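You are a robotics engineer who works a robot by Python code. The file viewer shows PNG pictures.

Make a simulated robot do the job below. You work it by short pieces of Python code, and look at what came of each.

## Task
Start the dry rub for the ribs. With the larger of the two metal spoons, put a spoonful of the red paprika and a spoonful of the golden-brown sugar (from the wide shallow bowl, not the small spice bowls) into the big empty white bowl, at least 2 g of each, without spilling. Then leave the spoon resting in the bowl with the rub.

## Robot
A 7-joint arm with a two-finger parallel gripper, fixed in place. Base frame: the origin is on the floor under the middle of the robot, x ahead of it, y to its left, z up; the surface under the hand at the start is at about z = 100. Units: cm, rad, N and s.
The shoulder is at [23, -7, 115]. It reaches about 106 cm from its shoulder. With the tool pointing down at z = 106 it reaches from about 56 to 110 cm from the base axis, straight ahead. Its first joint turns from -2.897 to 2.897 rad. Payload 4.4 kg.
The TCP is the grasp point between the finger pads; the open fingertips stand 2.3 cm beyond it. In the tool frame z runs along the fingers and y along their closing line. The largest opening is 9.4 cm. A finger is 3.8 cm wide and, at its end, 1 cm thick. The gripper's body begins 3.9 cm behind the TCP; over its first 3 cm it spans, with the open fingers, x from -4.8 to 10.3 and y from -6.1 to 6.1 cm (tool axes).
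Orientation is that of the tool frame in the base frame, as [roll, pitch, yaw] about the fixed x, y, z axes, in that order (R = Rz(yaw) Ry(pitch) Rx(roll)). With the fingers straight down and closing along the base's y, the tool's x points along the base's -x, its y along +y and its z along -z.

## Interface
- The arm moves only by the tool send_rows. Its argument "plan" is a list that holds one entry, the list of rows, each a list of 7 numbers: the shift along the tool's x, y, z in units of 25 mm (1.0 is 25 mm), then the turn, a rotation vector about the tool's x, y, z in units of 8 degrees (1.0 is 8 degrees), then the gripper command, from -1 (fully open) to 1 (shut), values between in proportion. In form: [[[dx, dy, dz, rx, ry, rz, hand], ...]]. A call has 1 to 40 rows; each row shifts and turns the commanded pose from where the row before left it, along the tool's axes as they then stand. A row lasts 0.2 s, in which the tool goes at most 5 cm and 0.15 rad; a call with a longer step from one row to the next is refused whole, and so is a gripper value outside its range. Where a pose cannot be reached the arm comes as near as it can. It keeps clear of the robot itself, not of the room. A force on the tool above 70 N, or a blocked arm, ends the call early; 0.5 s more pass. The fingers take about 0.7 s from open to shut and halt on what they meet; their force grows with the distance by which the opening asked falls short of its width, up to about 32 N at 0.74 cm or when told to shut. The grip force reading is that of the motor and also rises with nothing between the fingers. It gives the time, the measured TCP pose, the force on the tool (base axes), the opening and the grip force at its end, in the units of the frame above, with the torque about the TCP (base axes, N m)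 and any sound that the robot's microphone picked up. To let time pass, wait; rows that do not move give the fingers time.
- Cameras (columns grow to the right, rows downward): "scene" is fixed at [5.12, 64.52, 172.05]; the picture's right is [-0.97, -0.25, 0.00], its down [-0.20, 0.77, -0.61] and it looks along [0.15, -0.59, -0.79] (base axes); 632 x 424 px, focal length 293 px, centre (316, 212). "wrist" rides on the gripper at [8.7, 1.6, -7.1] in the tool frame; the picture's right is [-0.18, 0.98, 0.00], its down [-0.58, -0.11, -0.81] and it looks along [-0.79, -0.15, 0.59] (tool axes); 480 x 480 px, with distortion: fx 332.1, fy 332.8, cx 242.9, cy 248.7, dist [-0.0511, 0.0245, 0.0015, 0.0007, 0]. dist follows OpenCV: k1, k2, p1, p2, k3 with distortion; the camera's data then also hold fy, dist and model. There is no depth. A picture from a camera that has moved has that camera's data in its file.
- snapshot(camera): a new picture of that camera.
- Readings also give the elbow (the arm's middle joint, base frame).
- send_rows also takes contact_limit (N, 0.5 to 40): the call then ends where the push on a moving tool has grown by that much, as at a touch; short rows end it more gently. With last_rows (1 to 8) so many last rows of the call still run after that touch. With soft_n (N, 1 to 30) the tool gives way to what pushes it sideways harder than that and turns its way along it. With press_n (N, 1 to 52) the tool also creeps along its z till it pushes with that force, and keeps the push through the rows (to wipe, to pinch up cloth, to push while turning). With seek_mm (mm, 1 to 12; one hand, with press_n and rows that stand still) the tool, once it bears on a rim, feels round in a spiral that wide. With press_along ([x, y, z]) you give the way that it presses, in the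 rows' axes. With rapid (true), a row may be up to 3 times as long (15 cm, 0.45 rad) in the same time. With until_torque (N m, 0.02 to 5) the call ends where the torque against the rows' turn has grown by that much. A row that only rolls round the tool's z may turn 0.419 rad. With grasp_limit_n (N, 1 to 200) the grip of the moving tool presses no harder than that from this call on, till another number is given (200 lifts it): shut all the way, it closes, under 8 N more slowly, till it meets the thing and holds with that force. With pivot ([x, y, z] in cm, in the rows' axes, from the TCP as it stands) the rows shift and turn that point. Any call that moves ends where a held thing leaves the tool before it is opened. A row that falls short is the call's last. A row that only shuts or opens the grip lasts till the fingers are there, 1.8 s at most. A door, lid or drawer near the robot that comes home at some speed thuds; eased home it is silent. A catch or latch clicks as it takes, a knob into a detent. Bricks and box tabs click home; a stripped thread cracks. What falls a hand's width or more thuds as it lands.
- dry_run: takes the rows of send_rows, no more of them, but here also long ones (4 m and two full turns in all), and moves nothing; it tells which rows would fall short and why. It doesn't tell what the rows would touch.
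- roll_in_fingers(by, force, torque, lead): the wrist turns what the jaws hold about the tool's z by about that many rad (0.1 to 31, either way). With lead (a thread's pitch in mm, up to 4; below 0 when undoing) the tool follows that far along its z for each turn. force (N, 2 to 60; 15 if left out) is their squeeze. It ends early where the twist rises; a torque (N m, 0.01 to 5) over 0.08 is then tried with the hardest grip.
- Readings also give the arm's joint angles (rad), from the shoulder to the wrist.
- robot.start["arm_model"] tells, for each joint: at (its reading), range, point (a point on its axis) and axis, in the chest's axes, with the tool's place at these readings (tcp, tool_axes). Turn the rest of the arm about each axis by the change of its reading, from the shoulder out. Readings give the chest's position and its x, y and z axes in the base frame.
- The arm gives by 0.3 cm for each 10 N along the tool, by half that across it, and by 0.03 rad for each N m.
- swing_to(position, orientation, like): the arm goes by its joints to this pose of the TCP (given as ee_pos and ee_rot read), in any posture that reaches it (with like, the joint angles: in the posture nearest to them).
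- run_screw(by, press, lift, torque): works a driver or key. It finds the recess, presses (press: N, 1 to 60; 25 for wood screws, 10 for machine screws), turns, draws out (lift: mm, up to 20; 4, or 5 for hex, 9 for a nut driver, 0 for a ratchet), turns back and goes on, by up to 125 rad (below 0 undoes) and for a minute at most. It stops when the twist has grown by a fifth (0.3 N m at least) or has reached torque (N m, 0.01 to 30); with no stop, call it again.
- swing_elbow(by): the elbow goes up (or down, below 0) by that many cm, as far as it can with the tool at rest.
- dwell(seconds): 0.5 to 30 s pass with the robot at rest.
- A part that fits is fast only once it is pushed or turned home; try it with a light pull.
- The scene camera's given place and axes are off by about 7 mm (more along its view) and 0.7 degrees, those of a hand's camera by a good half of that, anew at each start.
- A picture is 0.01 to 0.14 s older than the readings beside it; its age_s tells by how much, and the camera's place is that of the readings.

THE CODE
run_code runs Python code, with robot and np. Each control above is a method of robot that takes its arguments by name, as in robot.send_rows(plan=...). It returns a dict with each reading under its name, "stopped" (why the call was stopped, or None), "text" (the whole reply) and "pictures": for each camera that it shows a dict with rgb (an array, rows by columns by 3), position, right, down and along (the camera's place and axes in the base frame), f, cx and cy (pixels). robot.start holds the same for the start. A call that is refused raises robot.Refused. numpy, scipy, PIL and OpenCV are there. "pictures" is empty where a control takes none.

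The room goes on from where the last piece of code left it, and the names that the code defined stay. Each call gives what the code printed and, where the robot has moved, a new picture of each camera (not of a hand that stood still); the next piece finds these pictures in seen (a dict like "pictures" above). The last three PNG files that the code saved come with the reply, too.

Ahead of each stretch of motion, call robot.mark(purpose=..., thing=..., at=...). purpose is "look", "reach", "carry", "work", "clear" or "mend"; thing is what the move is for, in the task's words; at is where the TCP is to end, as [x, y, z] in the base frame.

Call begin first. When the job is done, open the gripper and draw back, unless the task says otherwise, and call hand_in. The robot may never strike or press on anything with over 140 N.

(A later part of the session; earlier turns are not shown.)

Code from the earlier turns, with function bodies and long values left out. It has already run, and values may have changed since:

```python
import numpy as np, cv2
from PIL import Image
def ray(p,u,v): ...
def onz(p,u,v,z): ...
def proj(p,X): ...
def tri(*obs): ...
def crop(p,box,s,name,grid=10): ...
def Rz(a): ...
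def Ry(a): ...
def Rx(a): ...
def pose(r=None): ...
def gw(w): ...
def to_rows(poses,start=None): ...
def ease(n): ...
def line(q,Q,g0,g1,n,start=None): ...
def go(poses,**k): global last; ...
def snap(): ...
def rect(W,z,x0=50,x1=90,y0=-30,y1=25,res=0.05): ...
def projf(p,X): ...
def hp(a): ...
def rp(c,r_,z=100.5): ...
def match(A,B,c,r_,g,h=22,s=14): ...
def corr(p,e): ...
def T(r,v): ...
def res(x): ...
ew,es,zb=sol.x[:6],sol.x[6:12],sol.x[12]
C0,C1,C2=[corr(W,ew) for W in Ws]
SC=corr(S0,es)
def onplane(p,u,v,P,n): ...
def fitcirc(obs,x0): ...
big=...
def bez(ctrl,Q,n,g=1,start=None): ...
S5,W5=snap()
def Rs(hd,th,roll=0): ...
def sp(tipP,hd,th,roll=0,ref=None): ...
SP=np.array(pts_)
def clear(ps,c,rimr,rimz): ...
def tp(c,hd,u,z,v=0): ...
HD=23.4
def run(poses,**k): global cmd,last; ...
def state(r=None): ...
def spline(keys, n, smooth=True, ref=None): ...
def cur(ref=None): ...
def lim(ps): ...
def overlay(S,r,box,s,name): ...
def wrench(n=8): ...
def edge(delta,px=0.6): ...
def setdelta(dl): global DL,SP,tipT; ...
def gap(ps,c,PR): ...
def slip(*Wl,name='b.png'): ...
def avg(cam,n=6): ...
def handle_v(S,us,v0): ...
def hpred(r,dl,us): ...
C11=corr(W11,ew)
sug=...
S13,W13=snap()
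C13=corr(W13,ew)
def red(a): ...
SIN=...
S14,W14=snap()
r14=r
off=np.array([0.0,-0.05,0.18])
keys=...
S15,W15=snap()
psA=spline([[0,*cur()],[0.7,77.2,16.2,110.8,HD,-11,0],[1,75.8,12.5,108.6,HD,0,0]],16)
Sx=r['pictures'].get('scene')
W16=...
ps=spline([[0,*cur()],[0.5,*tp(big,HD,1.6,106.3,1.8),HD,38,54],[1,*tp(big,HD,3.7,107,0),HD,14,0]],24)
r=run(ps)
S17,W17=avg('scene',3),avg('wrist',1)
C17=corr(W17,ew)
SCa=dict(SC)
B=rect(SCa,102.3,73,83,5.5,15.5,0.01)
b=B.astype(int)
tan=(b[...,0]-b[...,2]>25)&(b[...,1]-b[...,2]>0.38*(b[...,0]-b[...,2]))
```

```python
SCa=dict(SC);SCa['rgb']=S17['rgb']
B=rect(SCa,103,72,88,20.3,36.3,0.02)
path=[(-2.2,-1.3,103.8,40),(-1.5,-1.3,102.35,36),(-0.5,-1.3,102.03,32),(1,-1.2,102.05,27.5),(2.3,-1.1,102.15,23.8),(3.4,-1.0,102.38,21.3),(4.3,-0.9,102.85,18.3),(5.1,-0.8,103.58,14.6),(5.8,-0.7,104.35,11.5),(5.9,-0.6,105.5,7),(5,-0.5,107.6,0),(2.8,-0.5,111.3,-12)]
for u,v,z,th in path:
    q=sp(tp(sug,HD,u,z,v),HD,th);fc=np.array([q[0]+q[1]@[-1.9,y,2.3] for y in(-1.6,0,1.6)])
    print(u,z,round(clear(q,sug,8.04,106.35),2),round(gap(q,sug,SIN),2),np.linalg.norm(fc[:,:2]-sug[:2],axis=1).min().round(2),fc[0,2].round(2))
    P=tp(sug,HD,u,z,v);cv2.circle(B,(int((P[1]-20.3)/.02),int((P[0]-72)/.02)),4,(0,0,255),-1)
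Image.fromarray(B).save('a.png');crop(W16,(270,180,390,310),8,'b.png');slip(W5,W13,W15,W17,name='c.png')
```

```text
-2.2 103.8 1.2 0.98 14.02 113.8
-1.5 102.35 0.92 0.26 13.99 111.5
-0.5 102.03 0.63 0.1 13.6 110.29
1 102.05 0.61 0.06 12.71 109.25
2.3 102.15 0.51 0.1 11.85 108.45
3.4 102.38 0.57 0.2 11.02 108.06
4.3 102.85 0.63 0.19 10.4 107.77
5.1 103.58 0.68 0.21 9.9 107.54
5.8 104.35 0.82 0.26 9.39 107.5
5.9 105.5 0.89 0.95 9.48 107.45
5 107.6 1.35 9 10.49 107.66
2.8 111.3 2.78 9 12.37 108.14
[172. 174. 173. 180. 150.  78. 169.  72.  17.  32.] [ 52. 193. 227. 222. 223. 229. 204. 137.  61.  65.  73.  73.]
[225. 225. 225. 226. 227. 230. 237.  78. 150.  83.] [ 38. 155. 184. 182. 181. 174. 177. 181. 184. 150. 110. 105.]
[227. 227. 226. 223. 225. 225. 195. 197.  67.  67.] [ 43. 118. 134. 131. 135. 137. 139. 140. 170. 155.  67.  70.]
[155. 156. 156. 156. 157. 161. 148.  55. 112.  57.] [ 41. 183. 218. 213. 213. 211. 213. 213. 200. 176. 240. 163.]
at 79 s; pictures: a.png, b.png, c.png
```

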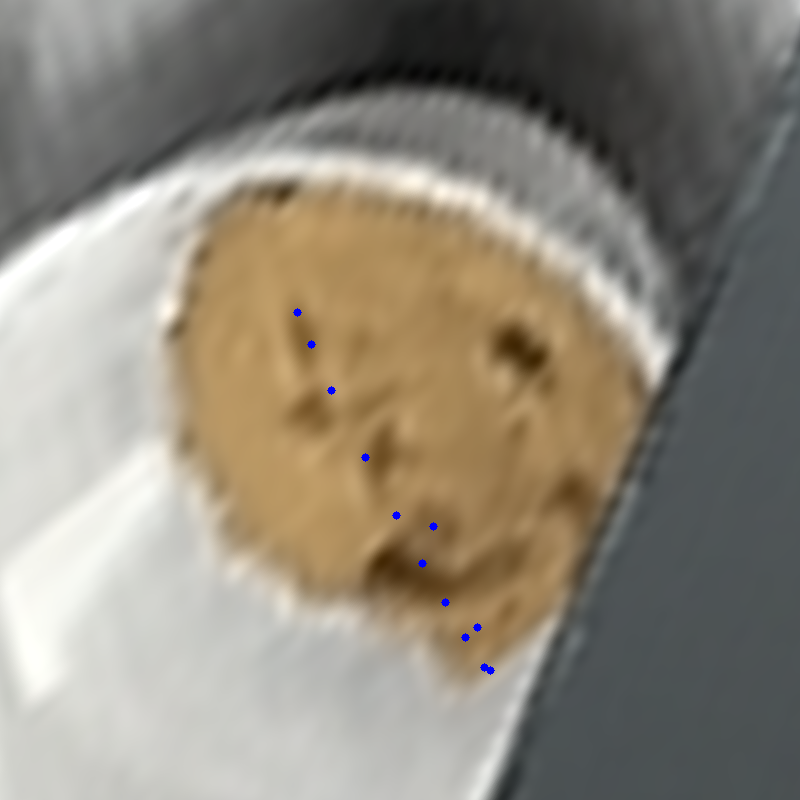

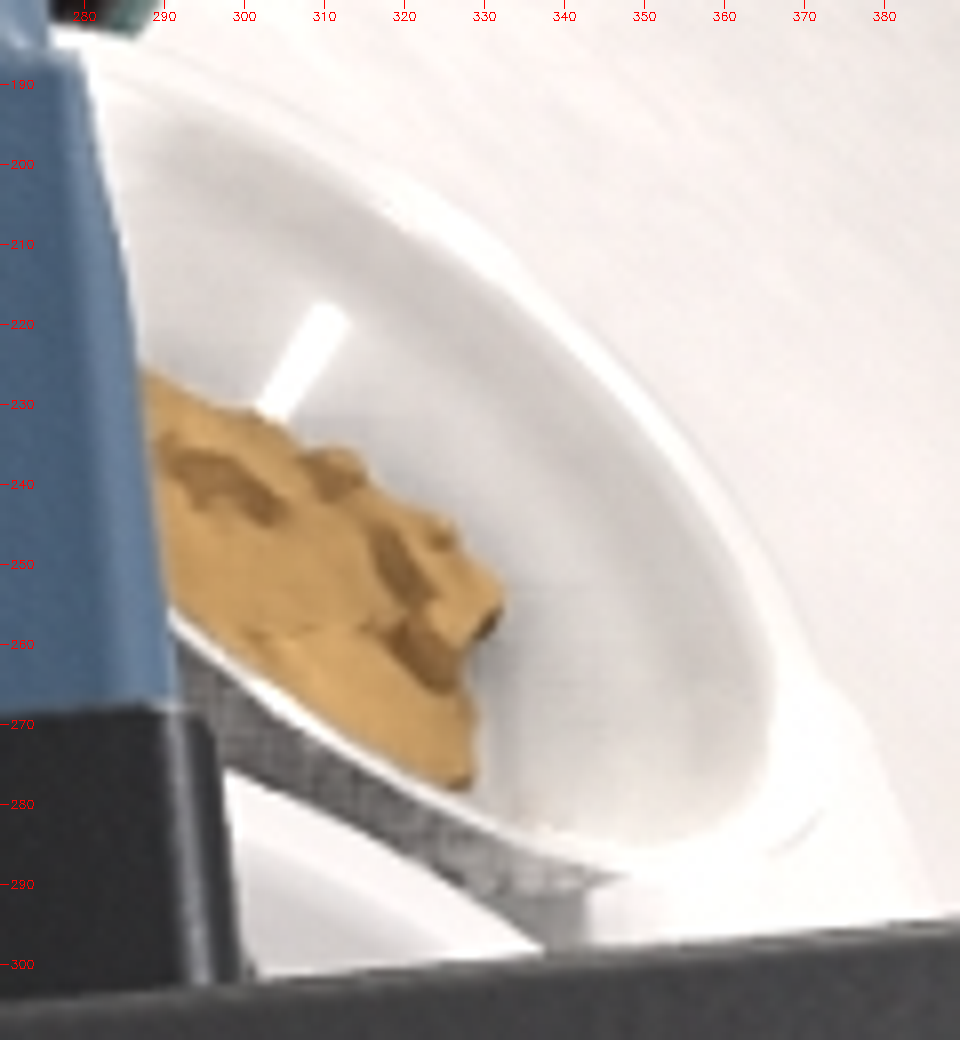

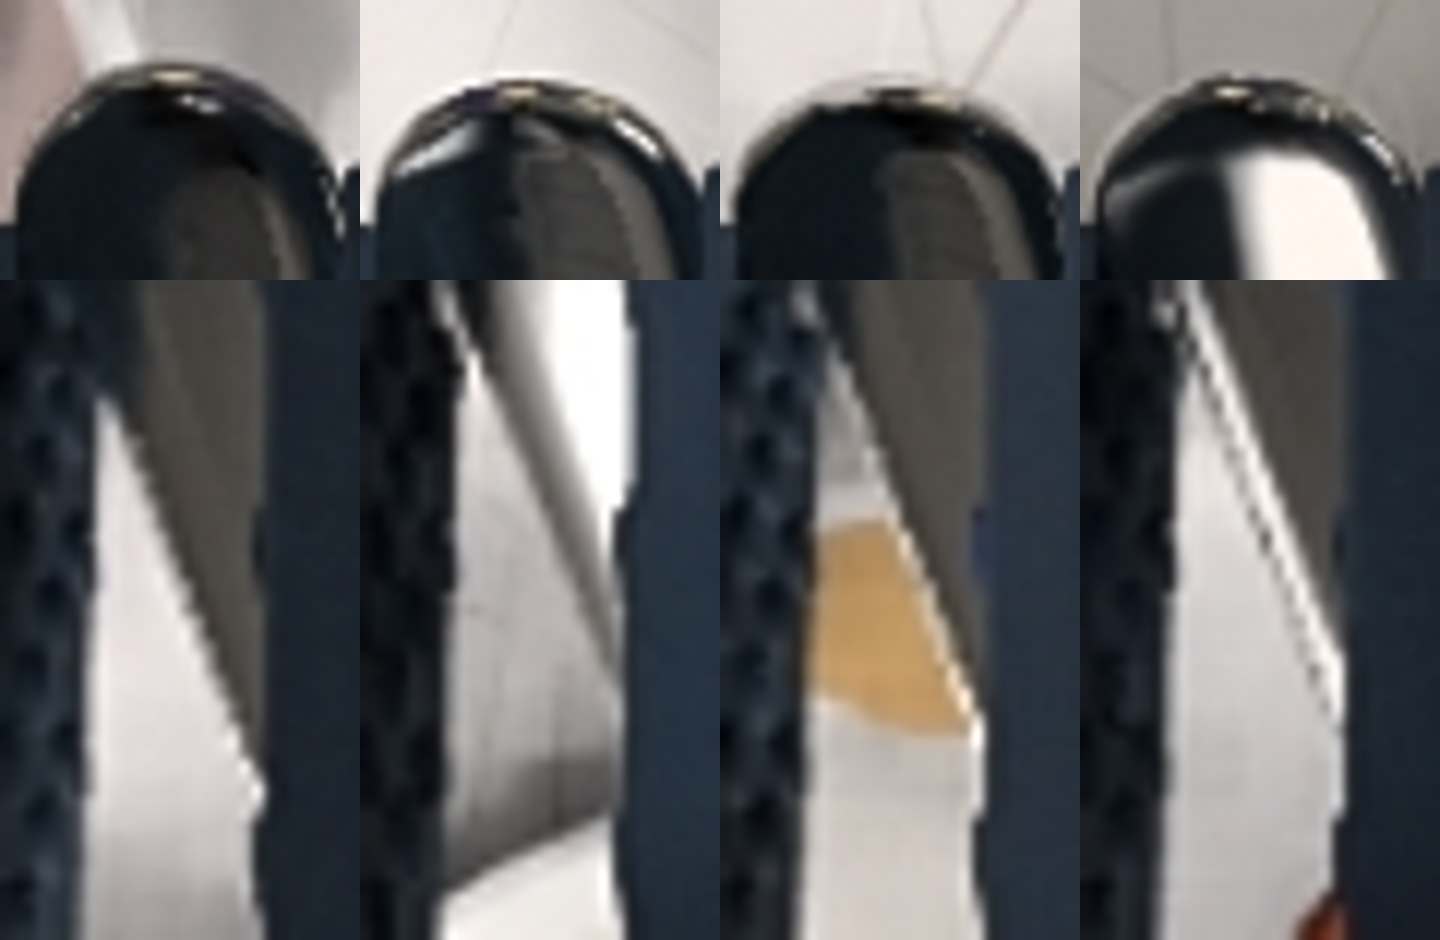

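```python
off=np.array([-0.03,-0.1,0.05])
keys=[[0,*cur()],[1.3,80.5,16,109,HD,22,0],[2.8,78.6,23.5,108.6,HD,35,0]]+[[k,*(tp(sug,HD,u,z,-0.5)+off),HD,th,0] for k,u,z,th in[(4.3,-2.5,104,42),(5.2,-2.0,102.15,41),(5.9,-1.0,101.78,38),(6.7,0.3,101.78,33),(8.2,2.3,101.9,26)]]
ps=spline(keys,34);lim(ps)
print(min(clear(q,big,9.3,106) for q in ps[:14]),min(clear((q[0]-off,q[1]),sug,8.04,106.35) for q in ps[4:]))
robot.mark(purpose='work',thing='scoop more golden-brown sugar with the spoon',at=list(map(float,ps[-1][0])))
r=run(ps);S18,W18=snap();r18=r
slip(W5,W14,W18);overlay(S18,r,(70,160,180,240),11,'a.png');crop(W18,(0,180,160,320),7,'c.png')
```

```text
max step 2.084011349894671 0.053419122981958306
4.323016420673133 0.7353825679974884
time_s: 85.7
ee_pos: [68.5, 23.01, 111.68]
ee_rot: [-3.138, -0.458, -2.732]
wrist_force: [-0.2, 0.2, -0.6]
moment: [-0.04, 0.02, 0.0]
width: 1.22
gripper_force: 30.1
joint angles: [-0.328, 0.585, 0.321, 1.735, -0.08, 1.297, 0.269]
elbow: [50.14, 3.71, 151.62]
joints allow a turn about the tool's z of: [3.84, -4.189]
chest position: [23.22, -0.04, 114.89]
chest axes: [[1.0, 0.0, -0.0014], [0.0, 1.0, -0.0002], [0.0014, 0.0002, 1.0]]
tip [ 81.84  28.8  101.88] heading,pitch,roll [23.47 26.24 -0.21]
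[172. 174. 173. 180. 150.  78. 169.  72.  17.  32.] [ 52. 193. 227. 222. 223. 229. 204. 137.  61.  65.  73.  73.]
[157. 155. 152. 151. 150. 152. 135.  55.  68.  47.] [ 33.  78.  87.  87.  88.  89.  91.  91.  99. 143. 255. 254.]
[170. 170. 170. 169. 171. 184.  90.  47.  91.  36.] [ 33.  84.  94.  96.  97.  97. 101.  99. 117. 197. 255. 255.]
at 86 s; pictures: scene, wrist, b.png, a.png, c.png
```

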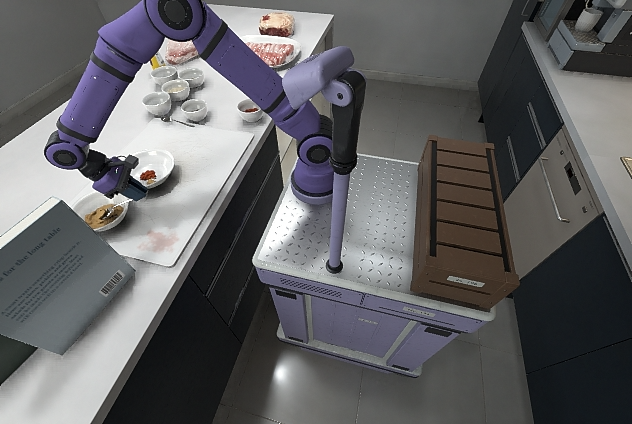

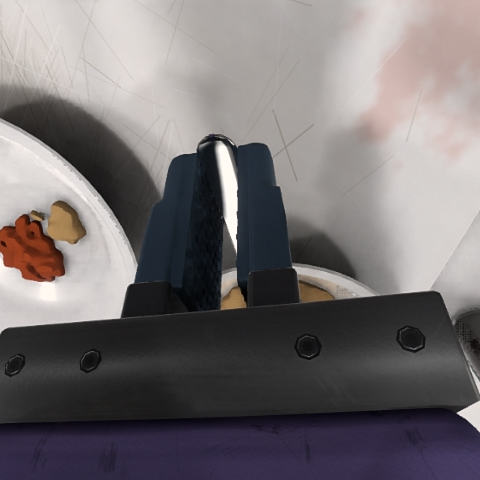

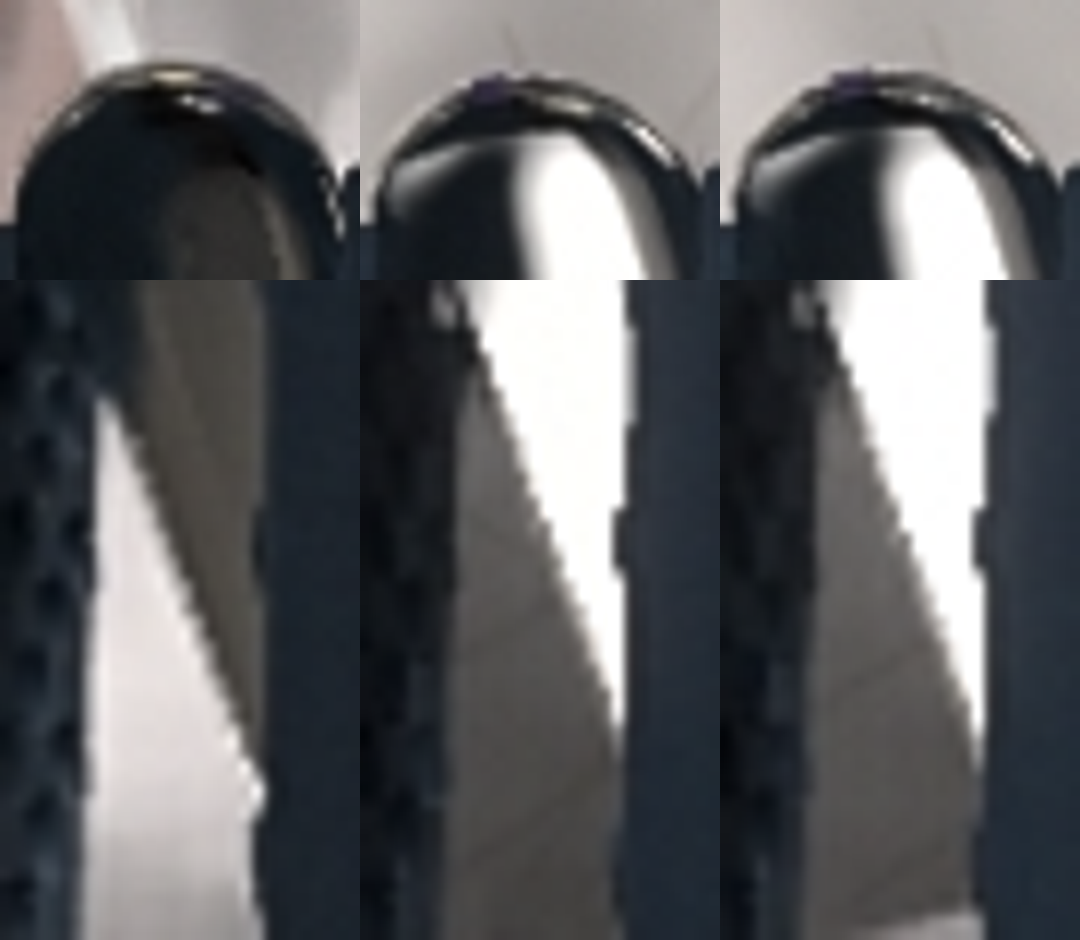

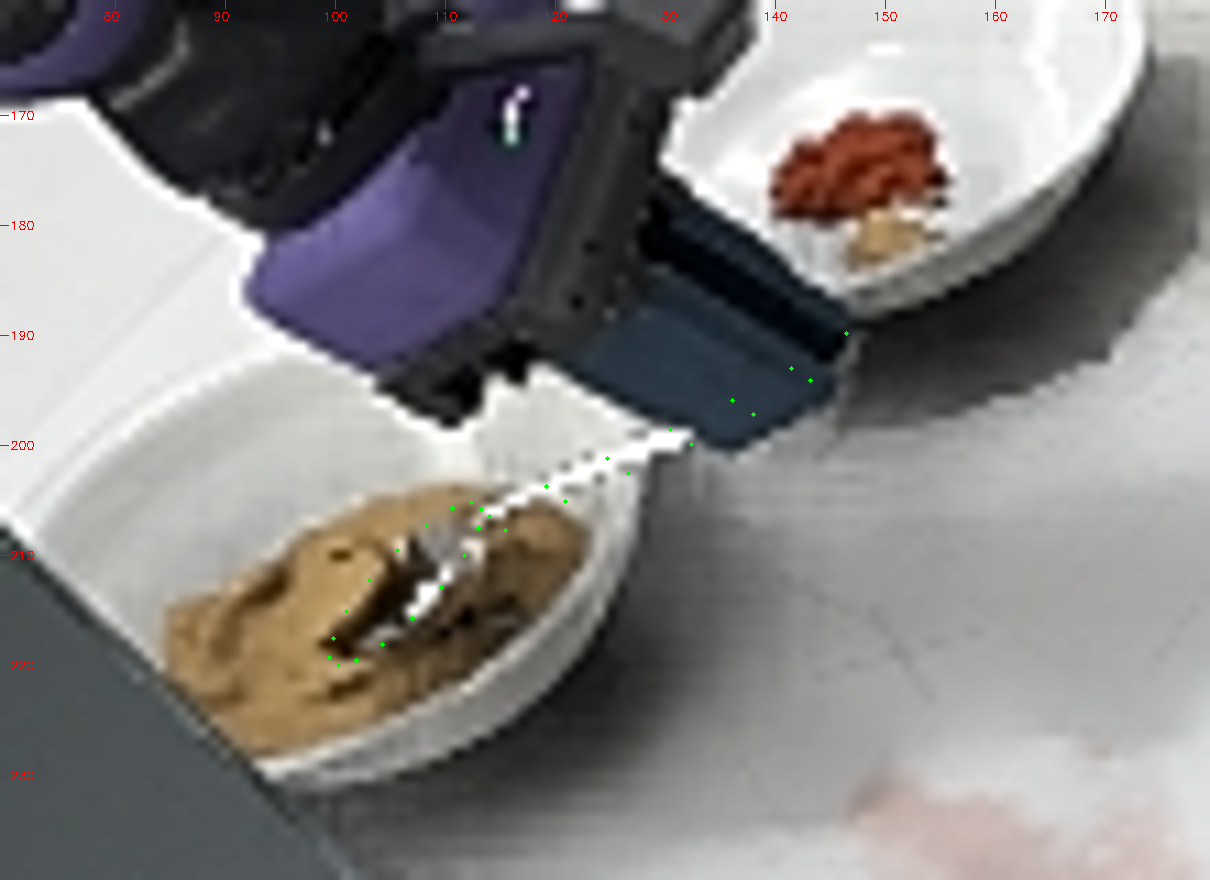

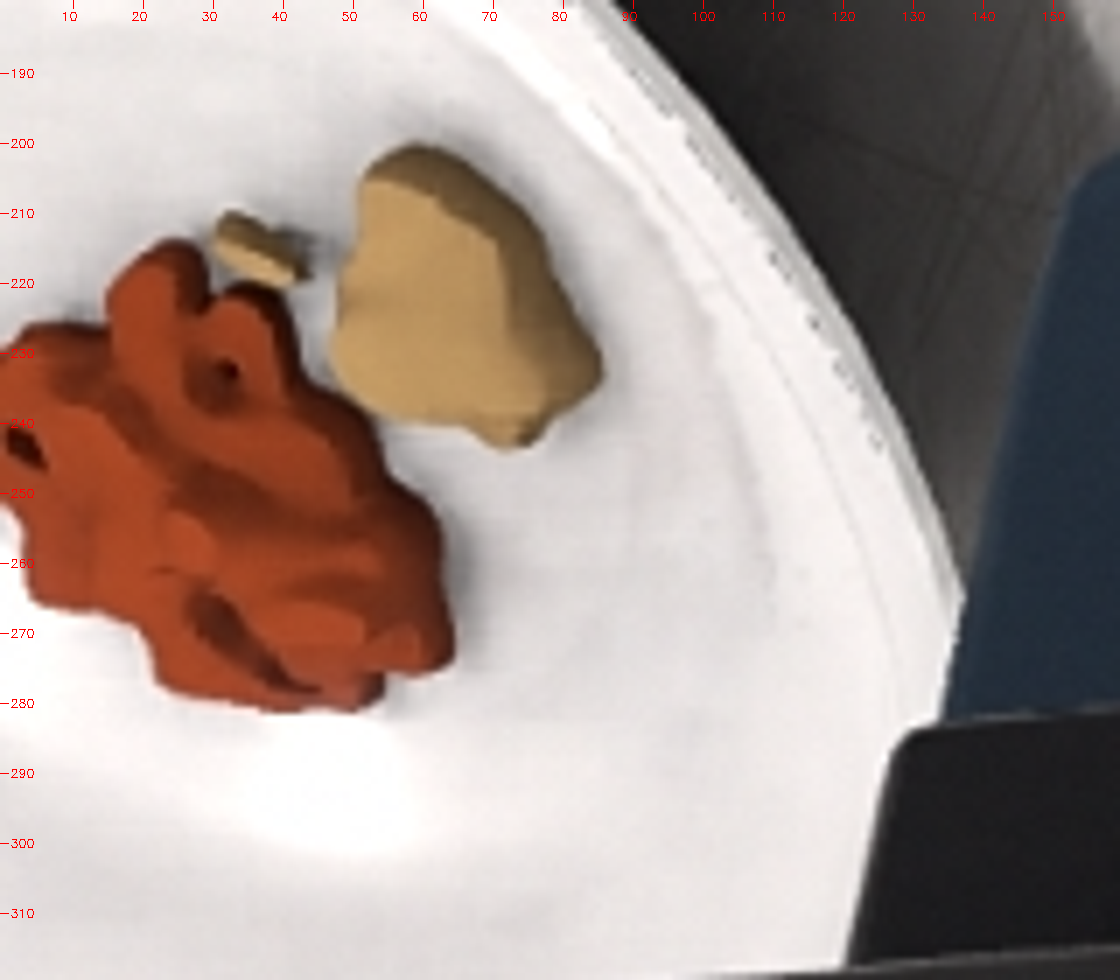

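```python
setdelta(-3.2);state(r18);print(cur())
off=np.array([0.05,-0.08,0.03])
keys=[[0,*cur()]]+[[k,*(tp(sug,HD,u,z,-0.5)+off),HD,th,0] for k,u,z,th in[(1.1,3.5,102.33,22.3),(2.1,4.35,102.78,19.3),(3.1,5.15,103.5,15.6),(4.1,5.85,104.3,12.2),(5,5.95,105.5,7.7),(6,5,107.6,1),(7.7,2.8,111.3,-12)]]
ps=spline(keys,24);lim(ps)
print([(round(float(clear((q[0]-off,q[1]),sug,8.04,106.35)),2),round(float(gap((q[0]-off,q[1]),sug,SIN)),2)) for q in ps])
robot.mark(purpose='work',thing='scoop more golden-brown sugar with the spoon',at=list(map(float,ps[-1][0])))
r=run(ps);S19,W19=snap();r19=r
slip(W5,W18,W19);crop(S19,(60,160,170,240),11,'a.png');overlay(S19,r,(70,175,150,225),14,'c.png')
```

```text
tip [ 81.96  28.85 102.13] heading,pitch,roll [23.47 26.24 -0.21]
[np.float64(82.14847684121243), np.float64(28.7276916731643), np.float64(102.20306364637965), np.float64(23.400000000000002), np.float64(25.999999999999986), np.float64(0.0)]
max step 0.6665245835514744 0.052186059401154054
[(0.82, 0.14), (0.79, 0.14), (0.75, 0.15), (0.7, 0.16), (0.64, 0.2), (0.59, 0.16), (0.59, 0.15), (0.61, 0.17), (0.62, 0.15), (0.64, 0.16), (0.67, 0.14), (0.72, 0.13), (0.75, 0.34), (0.8, 0.72), (0.93, 1.3), (1.18, 2.46), (1.44, 9.0), (1.67, 9.0), (1.91, 9.0), (2.12, 9.0), (2.31, 9.0), (2.46, 9.0), (2.56, 9.0), (2.59, 9.0)]
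time_s: 91.1
ee_pos: [66.45, 22.13, 109.66]
ee_rot: [-3.135, 0.21, -2.731]
wrist_force: [0.4, -0.5, -1.4]
moment: [-0.01, 0.0, 0.01]
width: 1.22
gripper_force: 30.3
joint angles: [-0.417, 0.36, 0.223, 2.131, -0.281, 0.469, 0.449]
elbow: [41.01, 2.06, 157.22]
joints allow a turn about the tool's z of: [3.84, -4.189]
chest position: [23.2, -0.04, 114.89]
chest axes: [[1.0, 0.0, -0.0013], [0.0, 1.0, -0.0001], [0.0013, 0.0001, 1.0]]
tip [ 82.44  29.08 111.25] heading,pitch,roll [ 23.53 -12.03  -0.38]
[172. 174. 173. 180. 150.  78. 169.  72.  17.  32.] [ 52. 193. 227. 222. 223. 229. 204. 137.  61.  65.  73.  73.]
[170. 170. 170. 169. 171. 184.  90.  47.  91.  36.] [ 33.  84.  94.  96.  97.  97. 101.  99. 117. 197. 255. 255.]
[222. 222. 222. 222. 222. 220. 190. 183. 208.  51.] [ 44. 117. 134. 134. 132. 135. 135. 137. 168. 131.  63.  70.]
at 91 s; pictures: scene, wrist, b.png, a.png, c.png
```

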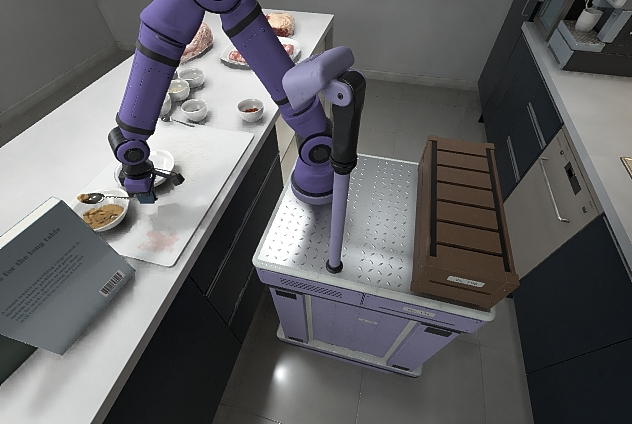

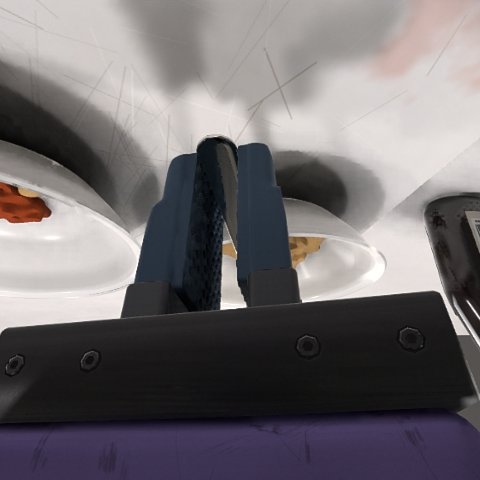

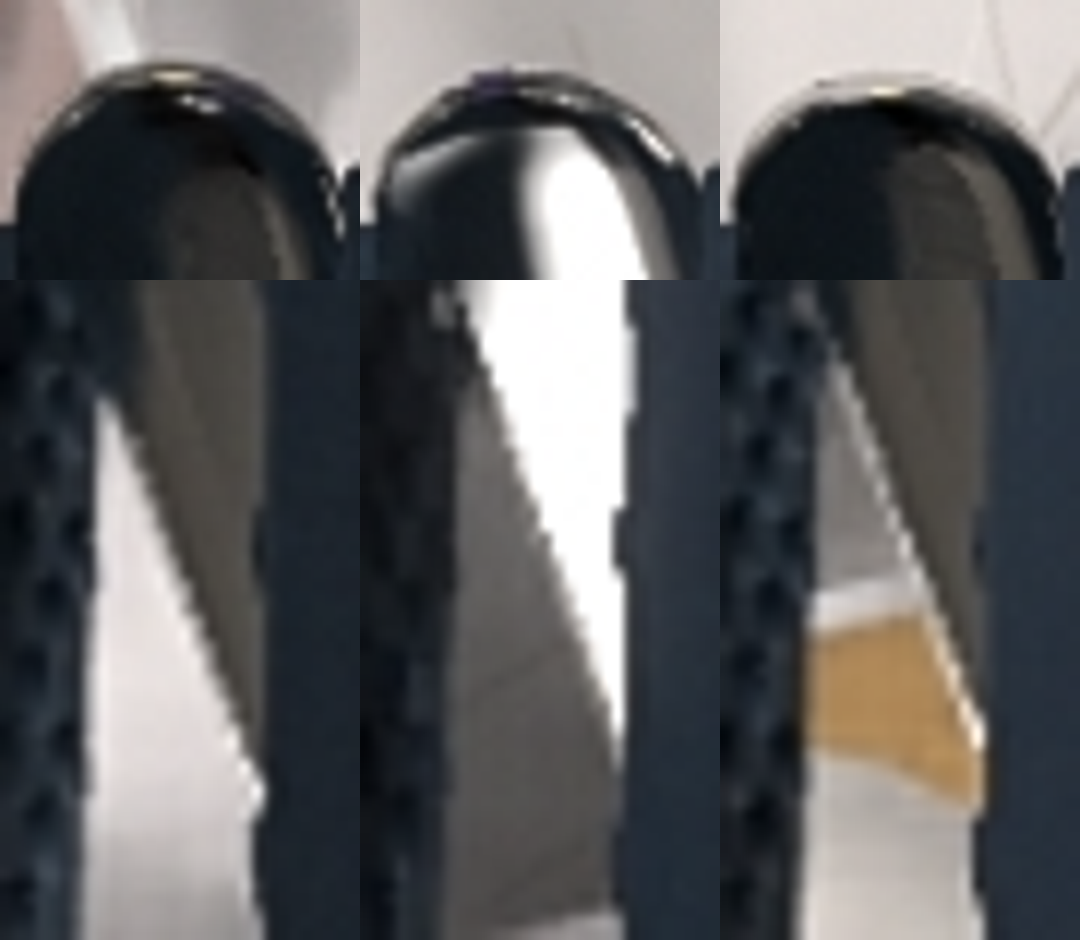

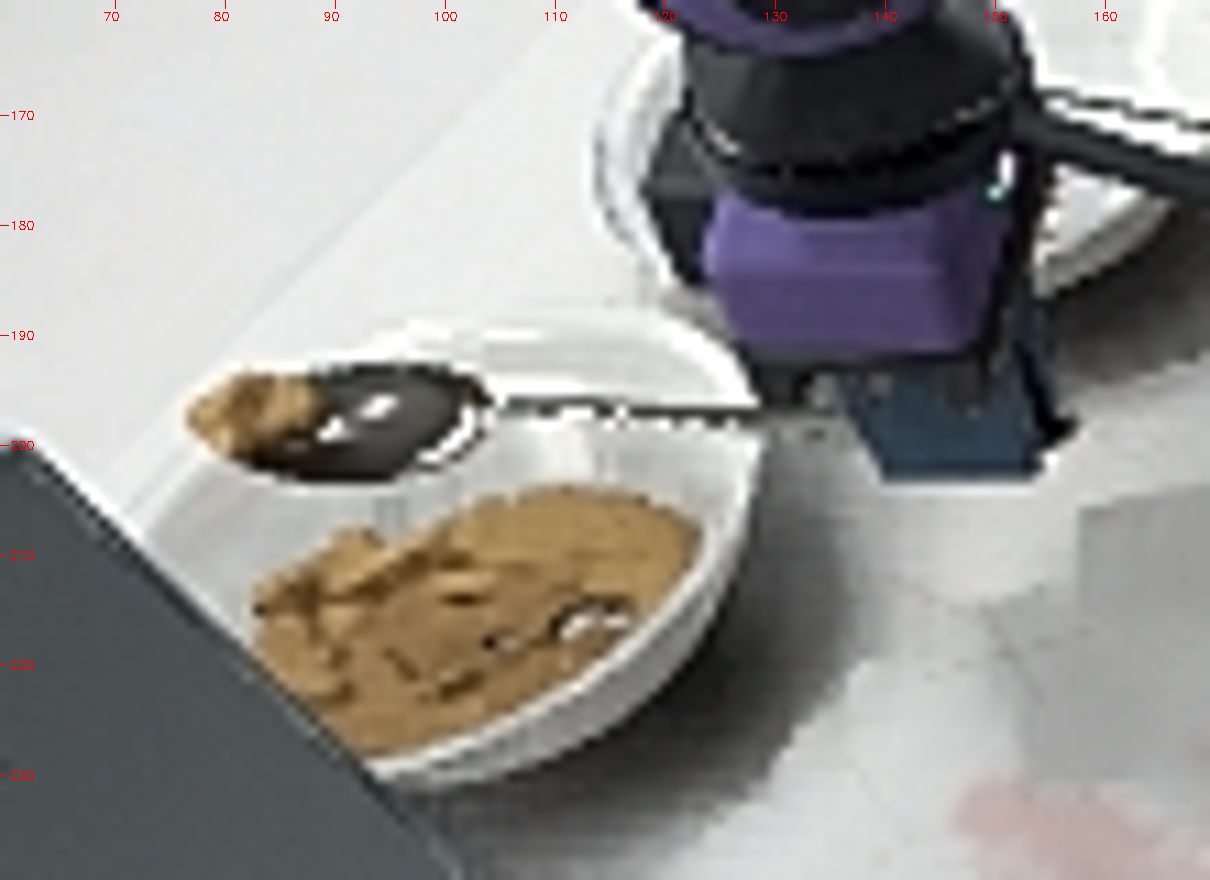

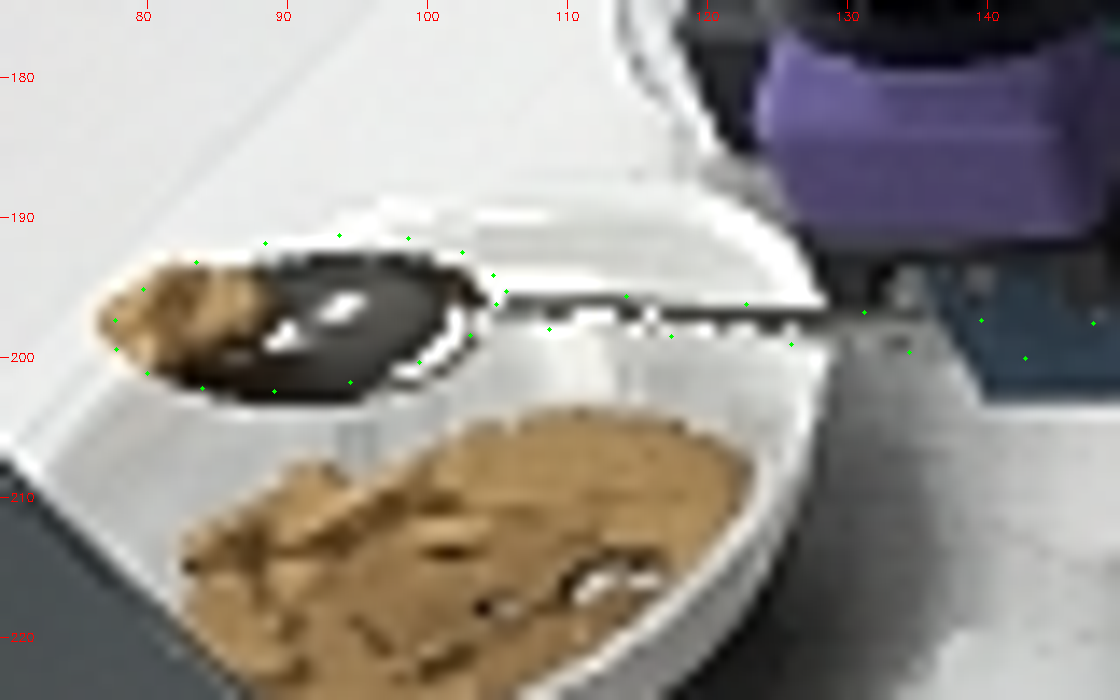

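```python
psA=spline([[0,*cur()],[0.7,79.2,16.6,110.7,HD,-11,0],[1,78.3,13.1,108.6,HD,0,0]],16);lim(psA)
print(min(clear(q,big,9.3,106) for q in psA[8:]),min(clear(q,sug,8.04,106.35) for q in psA[:8]))
robot.mark(purpose='carry',thing='the spoonful of sugar, to the big white bowl',at=list(map(float,psA[-1][0])))
r=run(psA)
if not r['stopped']:
    ps=spline([[0,*cur()],[0.5,78.2,13.1,106.0,HD,17,6],[1.35,78.1,13.2,104.3,HD,38,42],[2.65,78.1,13.2,104.1,HD,48,108]],30);lim(ps)
    print(min(clear(q,big,9.3,106) for q in ps))
    robot.mark(purpose='work',thing='tip the sugar into the big white bowl',at=list(map(float,ps[-1][0])))
    r=run(ps);S20,W20=snap();r20=r
    crop(S20,(70,110,215,240),8,'a.png')
```

```text
max step 1.6306788465672237 0.05070827881051427
2.281757016026785 2.6651777663539513
time_s: 94.9
ee_pos: [62.29, 6.41, 110.59]
ee_rot: [3.141, 0.002, -2.733]
wrist_force: [0.1, -0.1, 0.0]
moment: [-0.04, 0.02, 0.07]
width: 1.22
gripper_force: 30.5
joint angles: [-0.068, 0.22, 0.288, 2.313, -0.108, 0.616, 0.03]
elbow: [36.97, -4.92, 159.57]
joints allow a turn about the tool's z of: [4.189, -4.014]
chest position: [23.2, -0.07, 114.89]
chest axes: [[1.0, 0.0, -0.0012], [0.0, 1.0, 0.0001], [0.0012, -0.0001, 1.0]]
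tip [ 78.24  13.33 108.55] heading,pitch,roll [23.41 -0.11  0.03]
max step 0.784503559462671 0.12561175310265196
2.673771550943585
time_s: 101.0
ee_pos: [67.72, 6.63, 116.55]
ee_rot: [1.26, -0.839, -2.733]
wrist_force: [0.3, -0.7, -0.6]
moment: [-0.01, 0.04, -0.02]
width: 1.22
gripper_force: 30.5
joint angles: [0.443, 0.661, 0.447, 2.199, 1.316, 1.599, -0.321]
elbow: [52.31, -18.85, 149.59]
joints allow a turn about the tool's z of: [3.316, -4.363]
chest position: [23.22, -0.11, 114.89]
chest axes: [[1.0, 0.0, -0.0014], [0.0, 1.0, 0.0004], [0.0014, -0.0004, 1.0]]
tip [ 78.03  13.25 104.05] heading,pitch,roll [ 23.41  48.07 107.81]
at 101 s; pictures: scene, wrist, a.png
```

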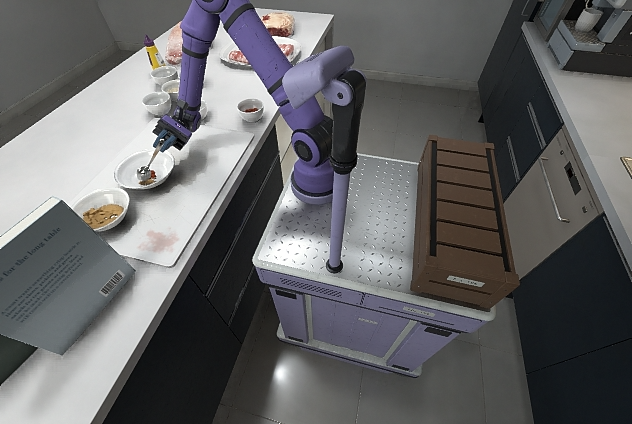

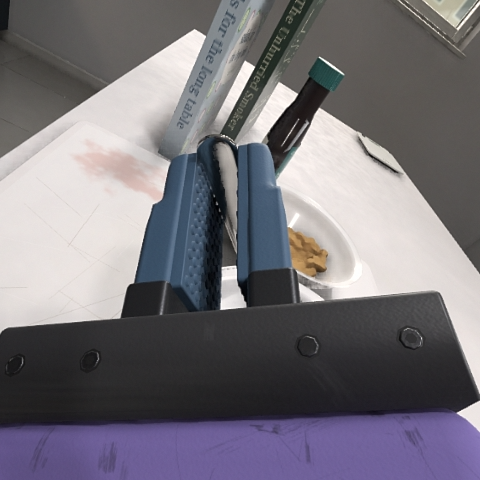

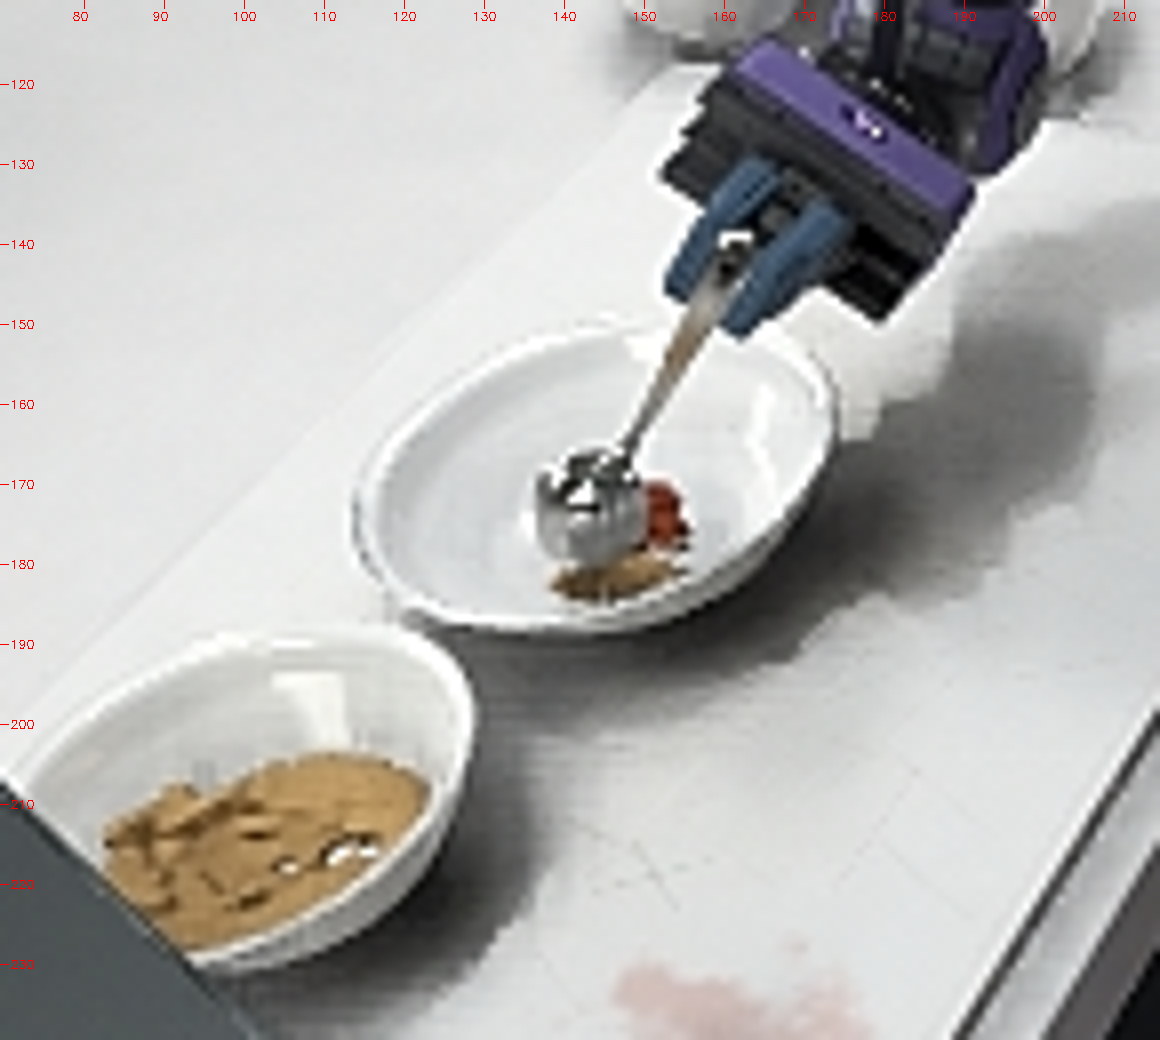

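```python
C18=corr(W18,ew);C19=corr(W19,ew);C15=corr(W15,ew);C14=corr(W14,ew)
for n,a,b in[('hole',(106.5,242),(32,233)),('peak',(101.5,257),(27,256)),('lump',(110,267.5),(43,269)),('lobe top',(101,236),(21,223)),('terrace',(111,250),(41,245)),('corner',(122,274),(63.5,274))]:
    print(n,tri((C13,*a),(C18,*b)))
for n,a,b in[('sugar top corner',(303,246),(53,207)),('sugar top corner2',(314,250),(70,214)),('sugar base',(304,238.5),(59,200)),('sugar base2',(319.5,259),(85.5,232))]:
    print(n,tri((C17,*a),(C18,*b)))
ims=[rect(C,102.3,73.5,82.5,5.5,14.5,0.02) for C in(C13,C14,C15,C18,C19,C17)]
for I in ims:
    for k in range(25,450,50):I[k,::4]=0;I[::4,k]=0
Image.fromarray(np.vstack([np.hstack(ims[:3]),np.hstack(ims[3:])])).save('a.png')
print(fitcirc([(C0,[(239,178),(250,161),(275,152.5),(300,158),(313,178),(305,198),(280,207),(250,200)],1),(C13,[(74,245),(80,263),(95,276),(115,281.5),(128,278)],1.5)],[77.7,9.3,102,3.5]))
```

```text
hole (array([ 76.93,   9.58, 102.69]), [0.06, 0.06])
peak (array([ 78.24,   9.75, 103.6 ]), [0.06, 0.06])
lump (array([ 79.14,  10.71, 103.42]), [0.07, 0.07])
lobe top (array([ 76.52,   8.76, 102.49]), [0.0, 0.0])
terrace (array([ 77.52,  10.33, 102.95]), [0.09, 0.09])
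corner (array([ 79.86,  11.69, 102.56]), [0.06, 0.06])
sugar top corner (array([ 74.63,  11.09, 102.45]), [0.06, 0.06])
sugar top corner2 (array([ 74.94,  12.13, 102.25]), [0.05, 0.05])
sugar base (array([ 74.35,  11.14, 101.83]), [0.05, 0.05])
sugar base2 (array([ 76.14,  13.08, 101.88]), [0.14, 0.14])
[ 77.65   9.38 101.5    3.94] sd [0.16 0.06 0.19 0.04] rms 0.8069081654082585
[ 77.65   9.38 101.5    3.94]
at 101 s; pictures: a.png
```

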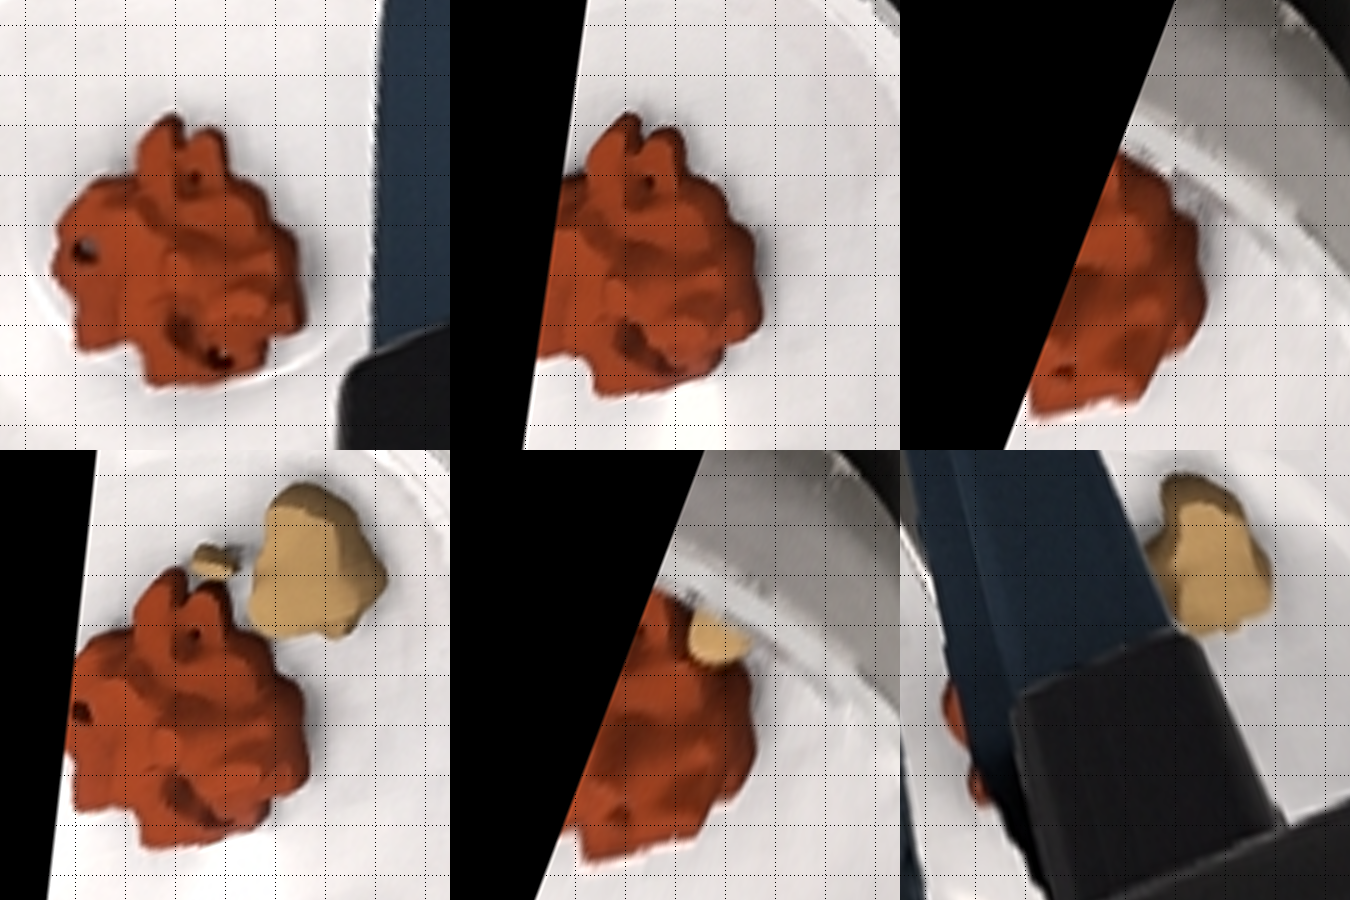

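```python
big2=fitcirc([(C0,[(180,207),(187,182),(210,156),(245,137),(288,131),(330,137),(358,154),(358,238),(320,259),(275,269),(235,264),(200,247)],1),(C17,[(285,196.5),(310,199),(340,207),(365,220),(385,237),(399,258)],1),(C11,[(387.5,252),(382,238),(384,263),(365,279)],1),(C18,[(82,180),(100,201),(120,233),(136,264)],1)],[77.7,9.3,106,9.5])
ps=spline([[0,*cur()],[0.5,*tp(big,HD,3,105.6,1.3),HD,38,54],[1,*tp(big,HD,4.1,105.6,-0.9),HD,15,0]],24);lim(ps)
print(min(clear(q,big,9.3,106) for q in ps),min((q[0]+SP@q[1].T)[:,2].min() for q in ps))
robot.mark(purpose='carry',thing='the larger spoon, to rest in the bowl with the rub',at=list(map(float,ps[-1][0])))
r=run(ps);S21,W21=avg('scene',3),avg('wrist',1);r21=r;C21=corr(W21,ew)
SCa=dict(SC);SCa['rgb']=S21['rgb']
out=[]
for C in(SCa,C21):
    B=rect(C,102.3,73,83,5.5,15.5,0.0125);b=B.astype(int)
    tan=(b[...,0]-b[...,2]>25)&(b[...,1]-b[...,2]>0.38*(b[...,0]-b[...,2]));print('sugar area',tan.sum()*0.0125**2)
    for k in range(0,800,80):B[k,::4]=0;B[::4,k]=0
    out.append(B)
Image.fromarray(np.hstack(out)).save('b.png');overlay(S21,r,(105,130,205,200),12,'a.png');slip(W5,W18,W21,name='c.png')
```

```text
[ 77.27   9.28 106.63   9.23] sd [0.06 0.03 0.05 0.04] rms 1.9829852049056456
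max step 0.6574603431990834 0.12218753196575893
2.9448370081697126 103.77989346719623
time_s: 106.2
ee_pos: [66.78, 3.93, 111.96]
ee_rot: [-3.138, -0.262, -2.737]
wrist_force: [0.8, -0.1, -0.3]
moment: [-0.02, 0.06, 0.01]
width: 1.22
gripper_force: 30.2
joint angles: [-0.028, 0.344, 0.274, 2.093, -0.147, 0.983, -0.009]
elbow: [42.54, -5.42, 157.63]
joints allow a turn about the tool's z of: [4.363, -4.014]
chest position: [23.21, -0.07, 114.89]
chest axes: [[1.0, 0.0, -0.0013], [0.0, 1.0, 0.0001], [0.0013, -0.0001, 1.0]]
tip [ 81.72  10.33 105.45] heading,pitch,roll [23.18 15.01 -0.21]
sugar area 11.748125000000002
sugar area 10.512187500000001
[172. 174. 173. 180. 150.  78. 169.  72.  17.  32.] [ 52. 193. 227. 222. 223. 229. 204. 137.  61.  65.  73.  73.]
[170. 170. 170. 169. 171. 184.  90.  47.  91.  36.] [ 33.  84.  94.  96.  97.  97. 101.  99. 117. 197. 255. 255.]
[146. 146. 147. 146. 147. 150. 112.  56.  51.  33.] [ 38. 166. 199. 195. 195. 188. 185. 187. 174. 162. 240. 177.]
at 106 s; pictures: scene, wrist, b.png, a.png, c.png
```

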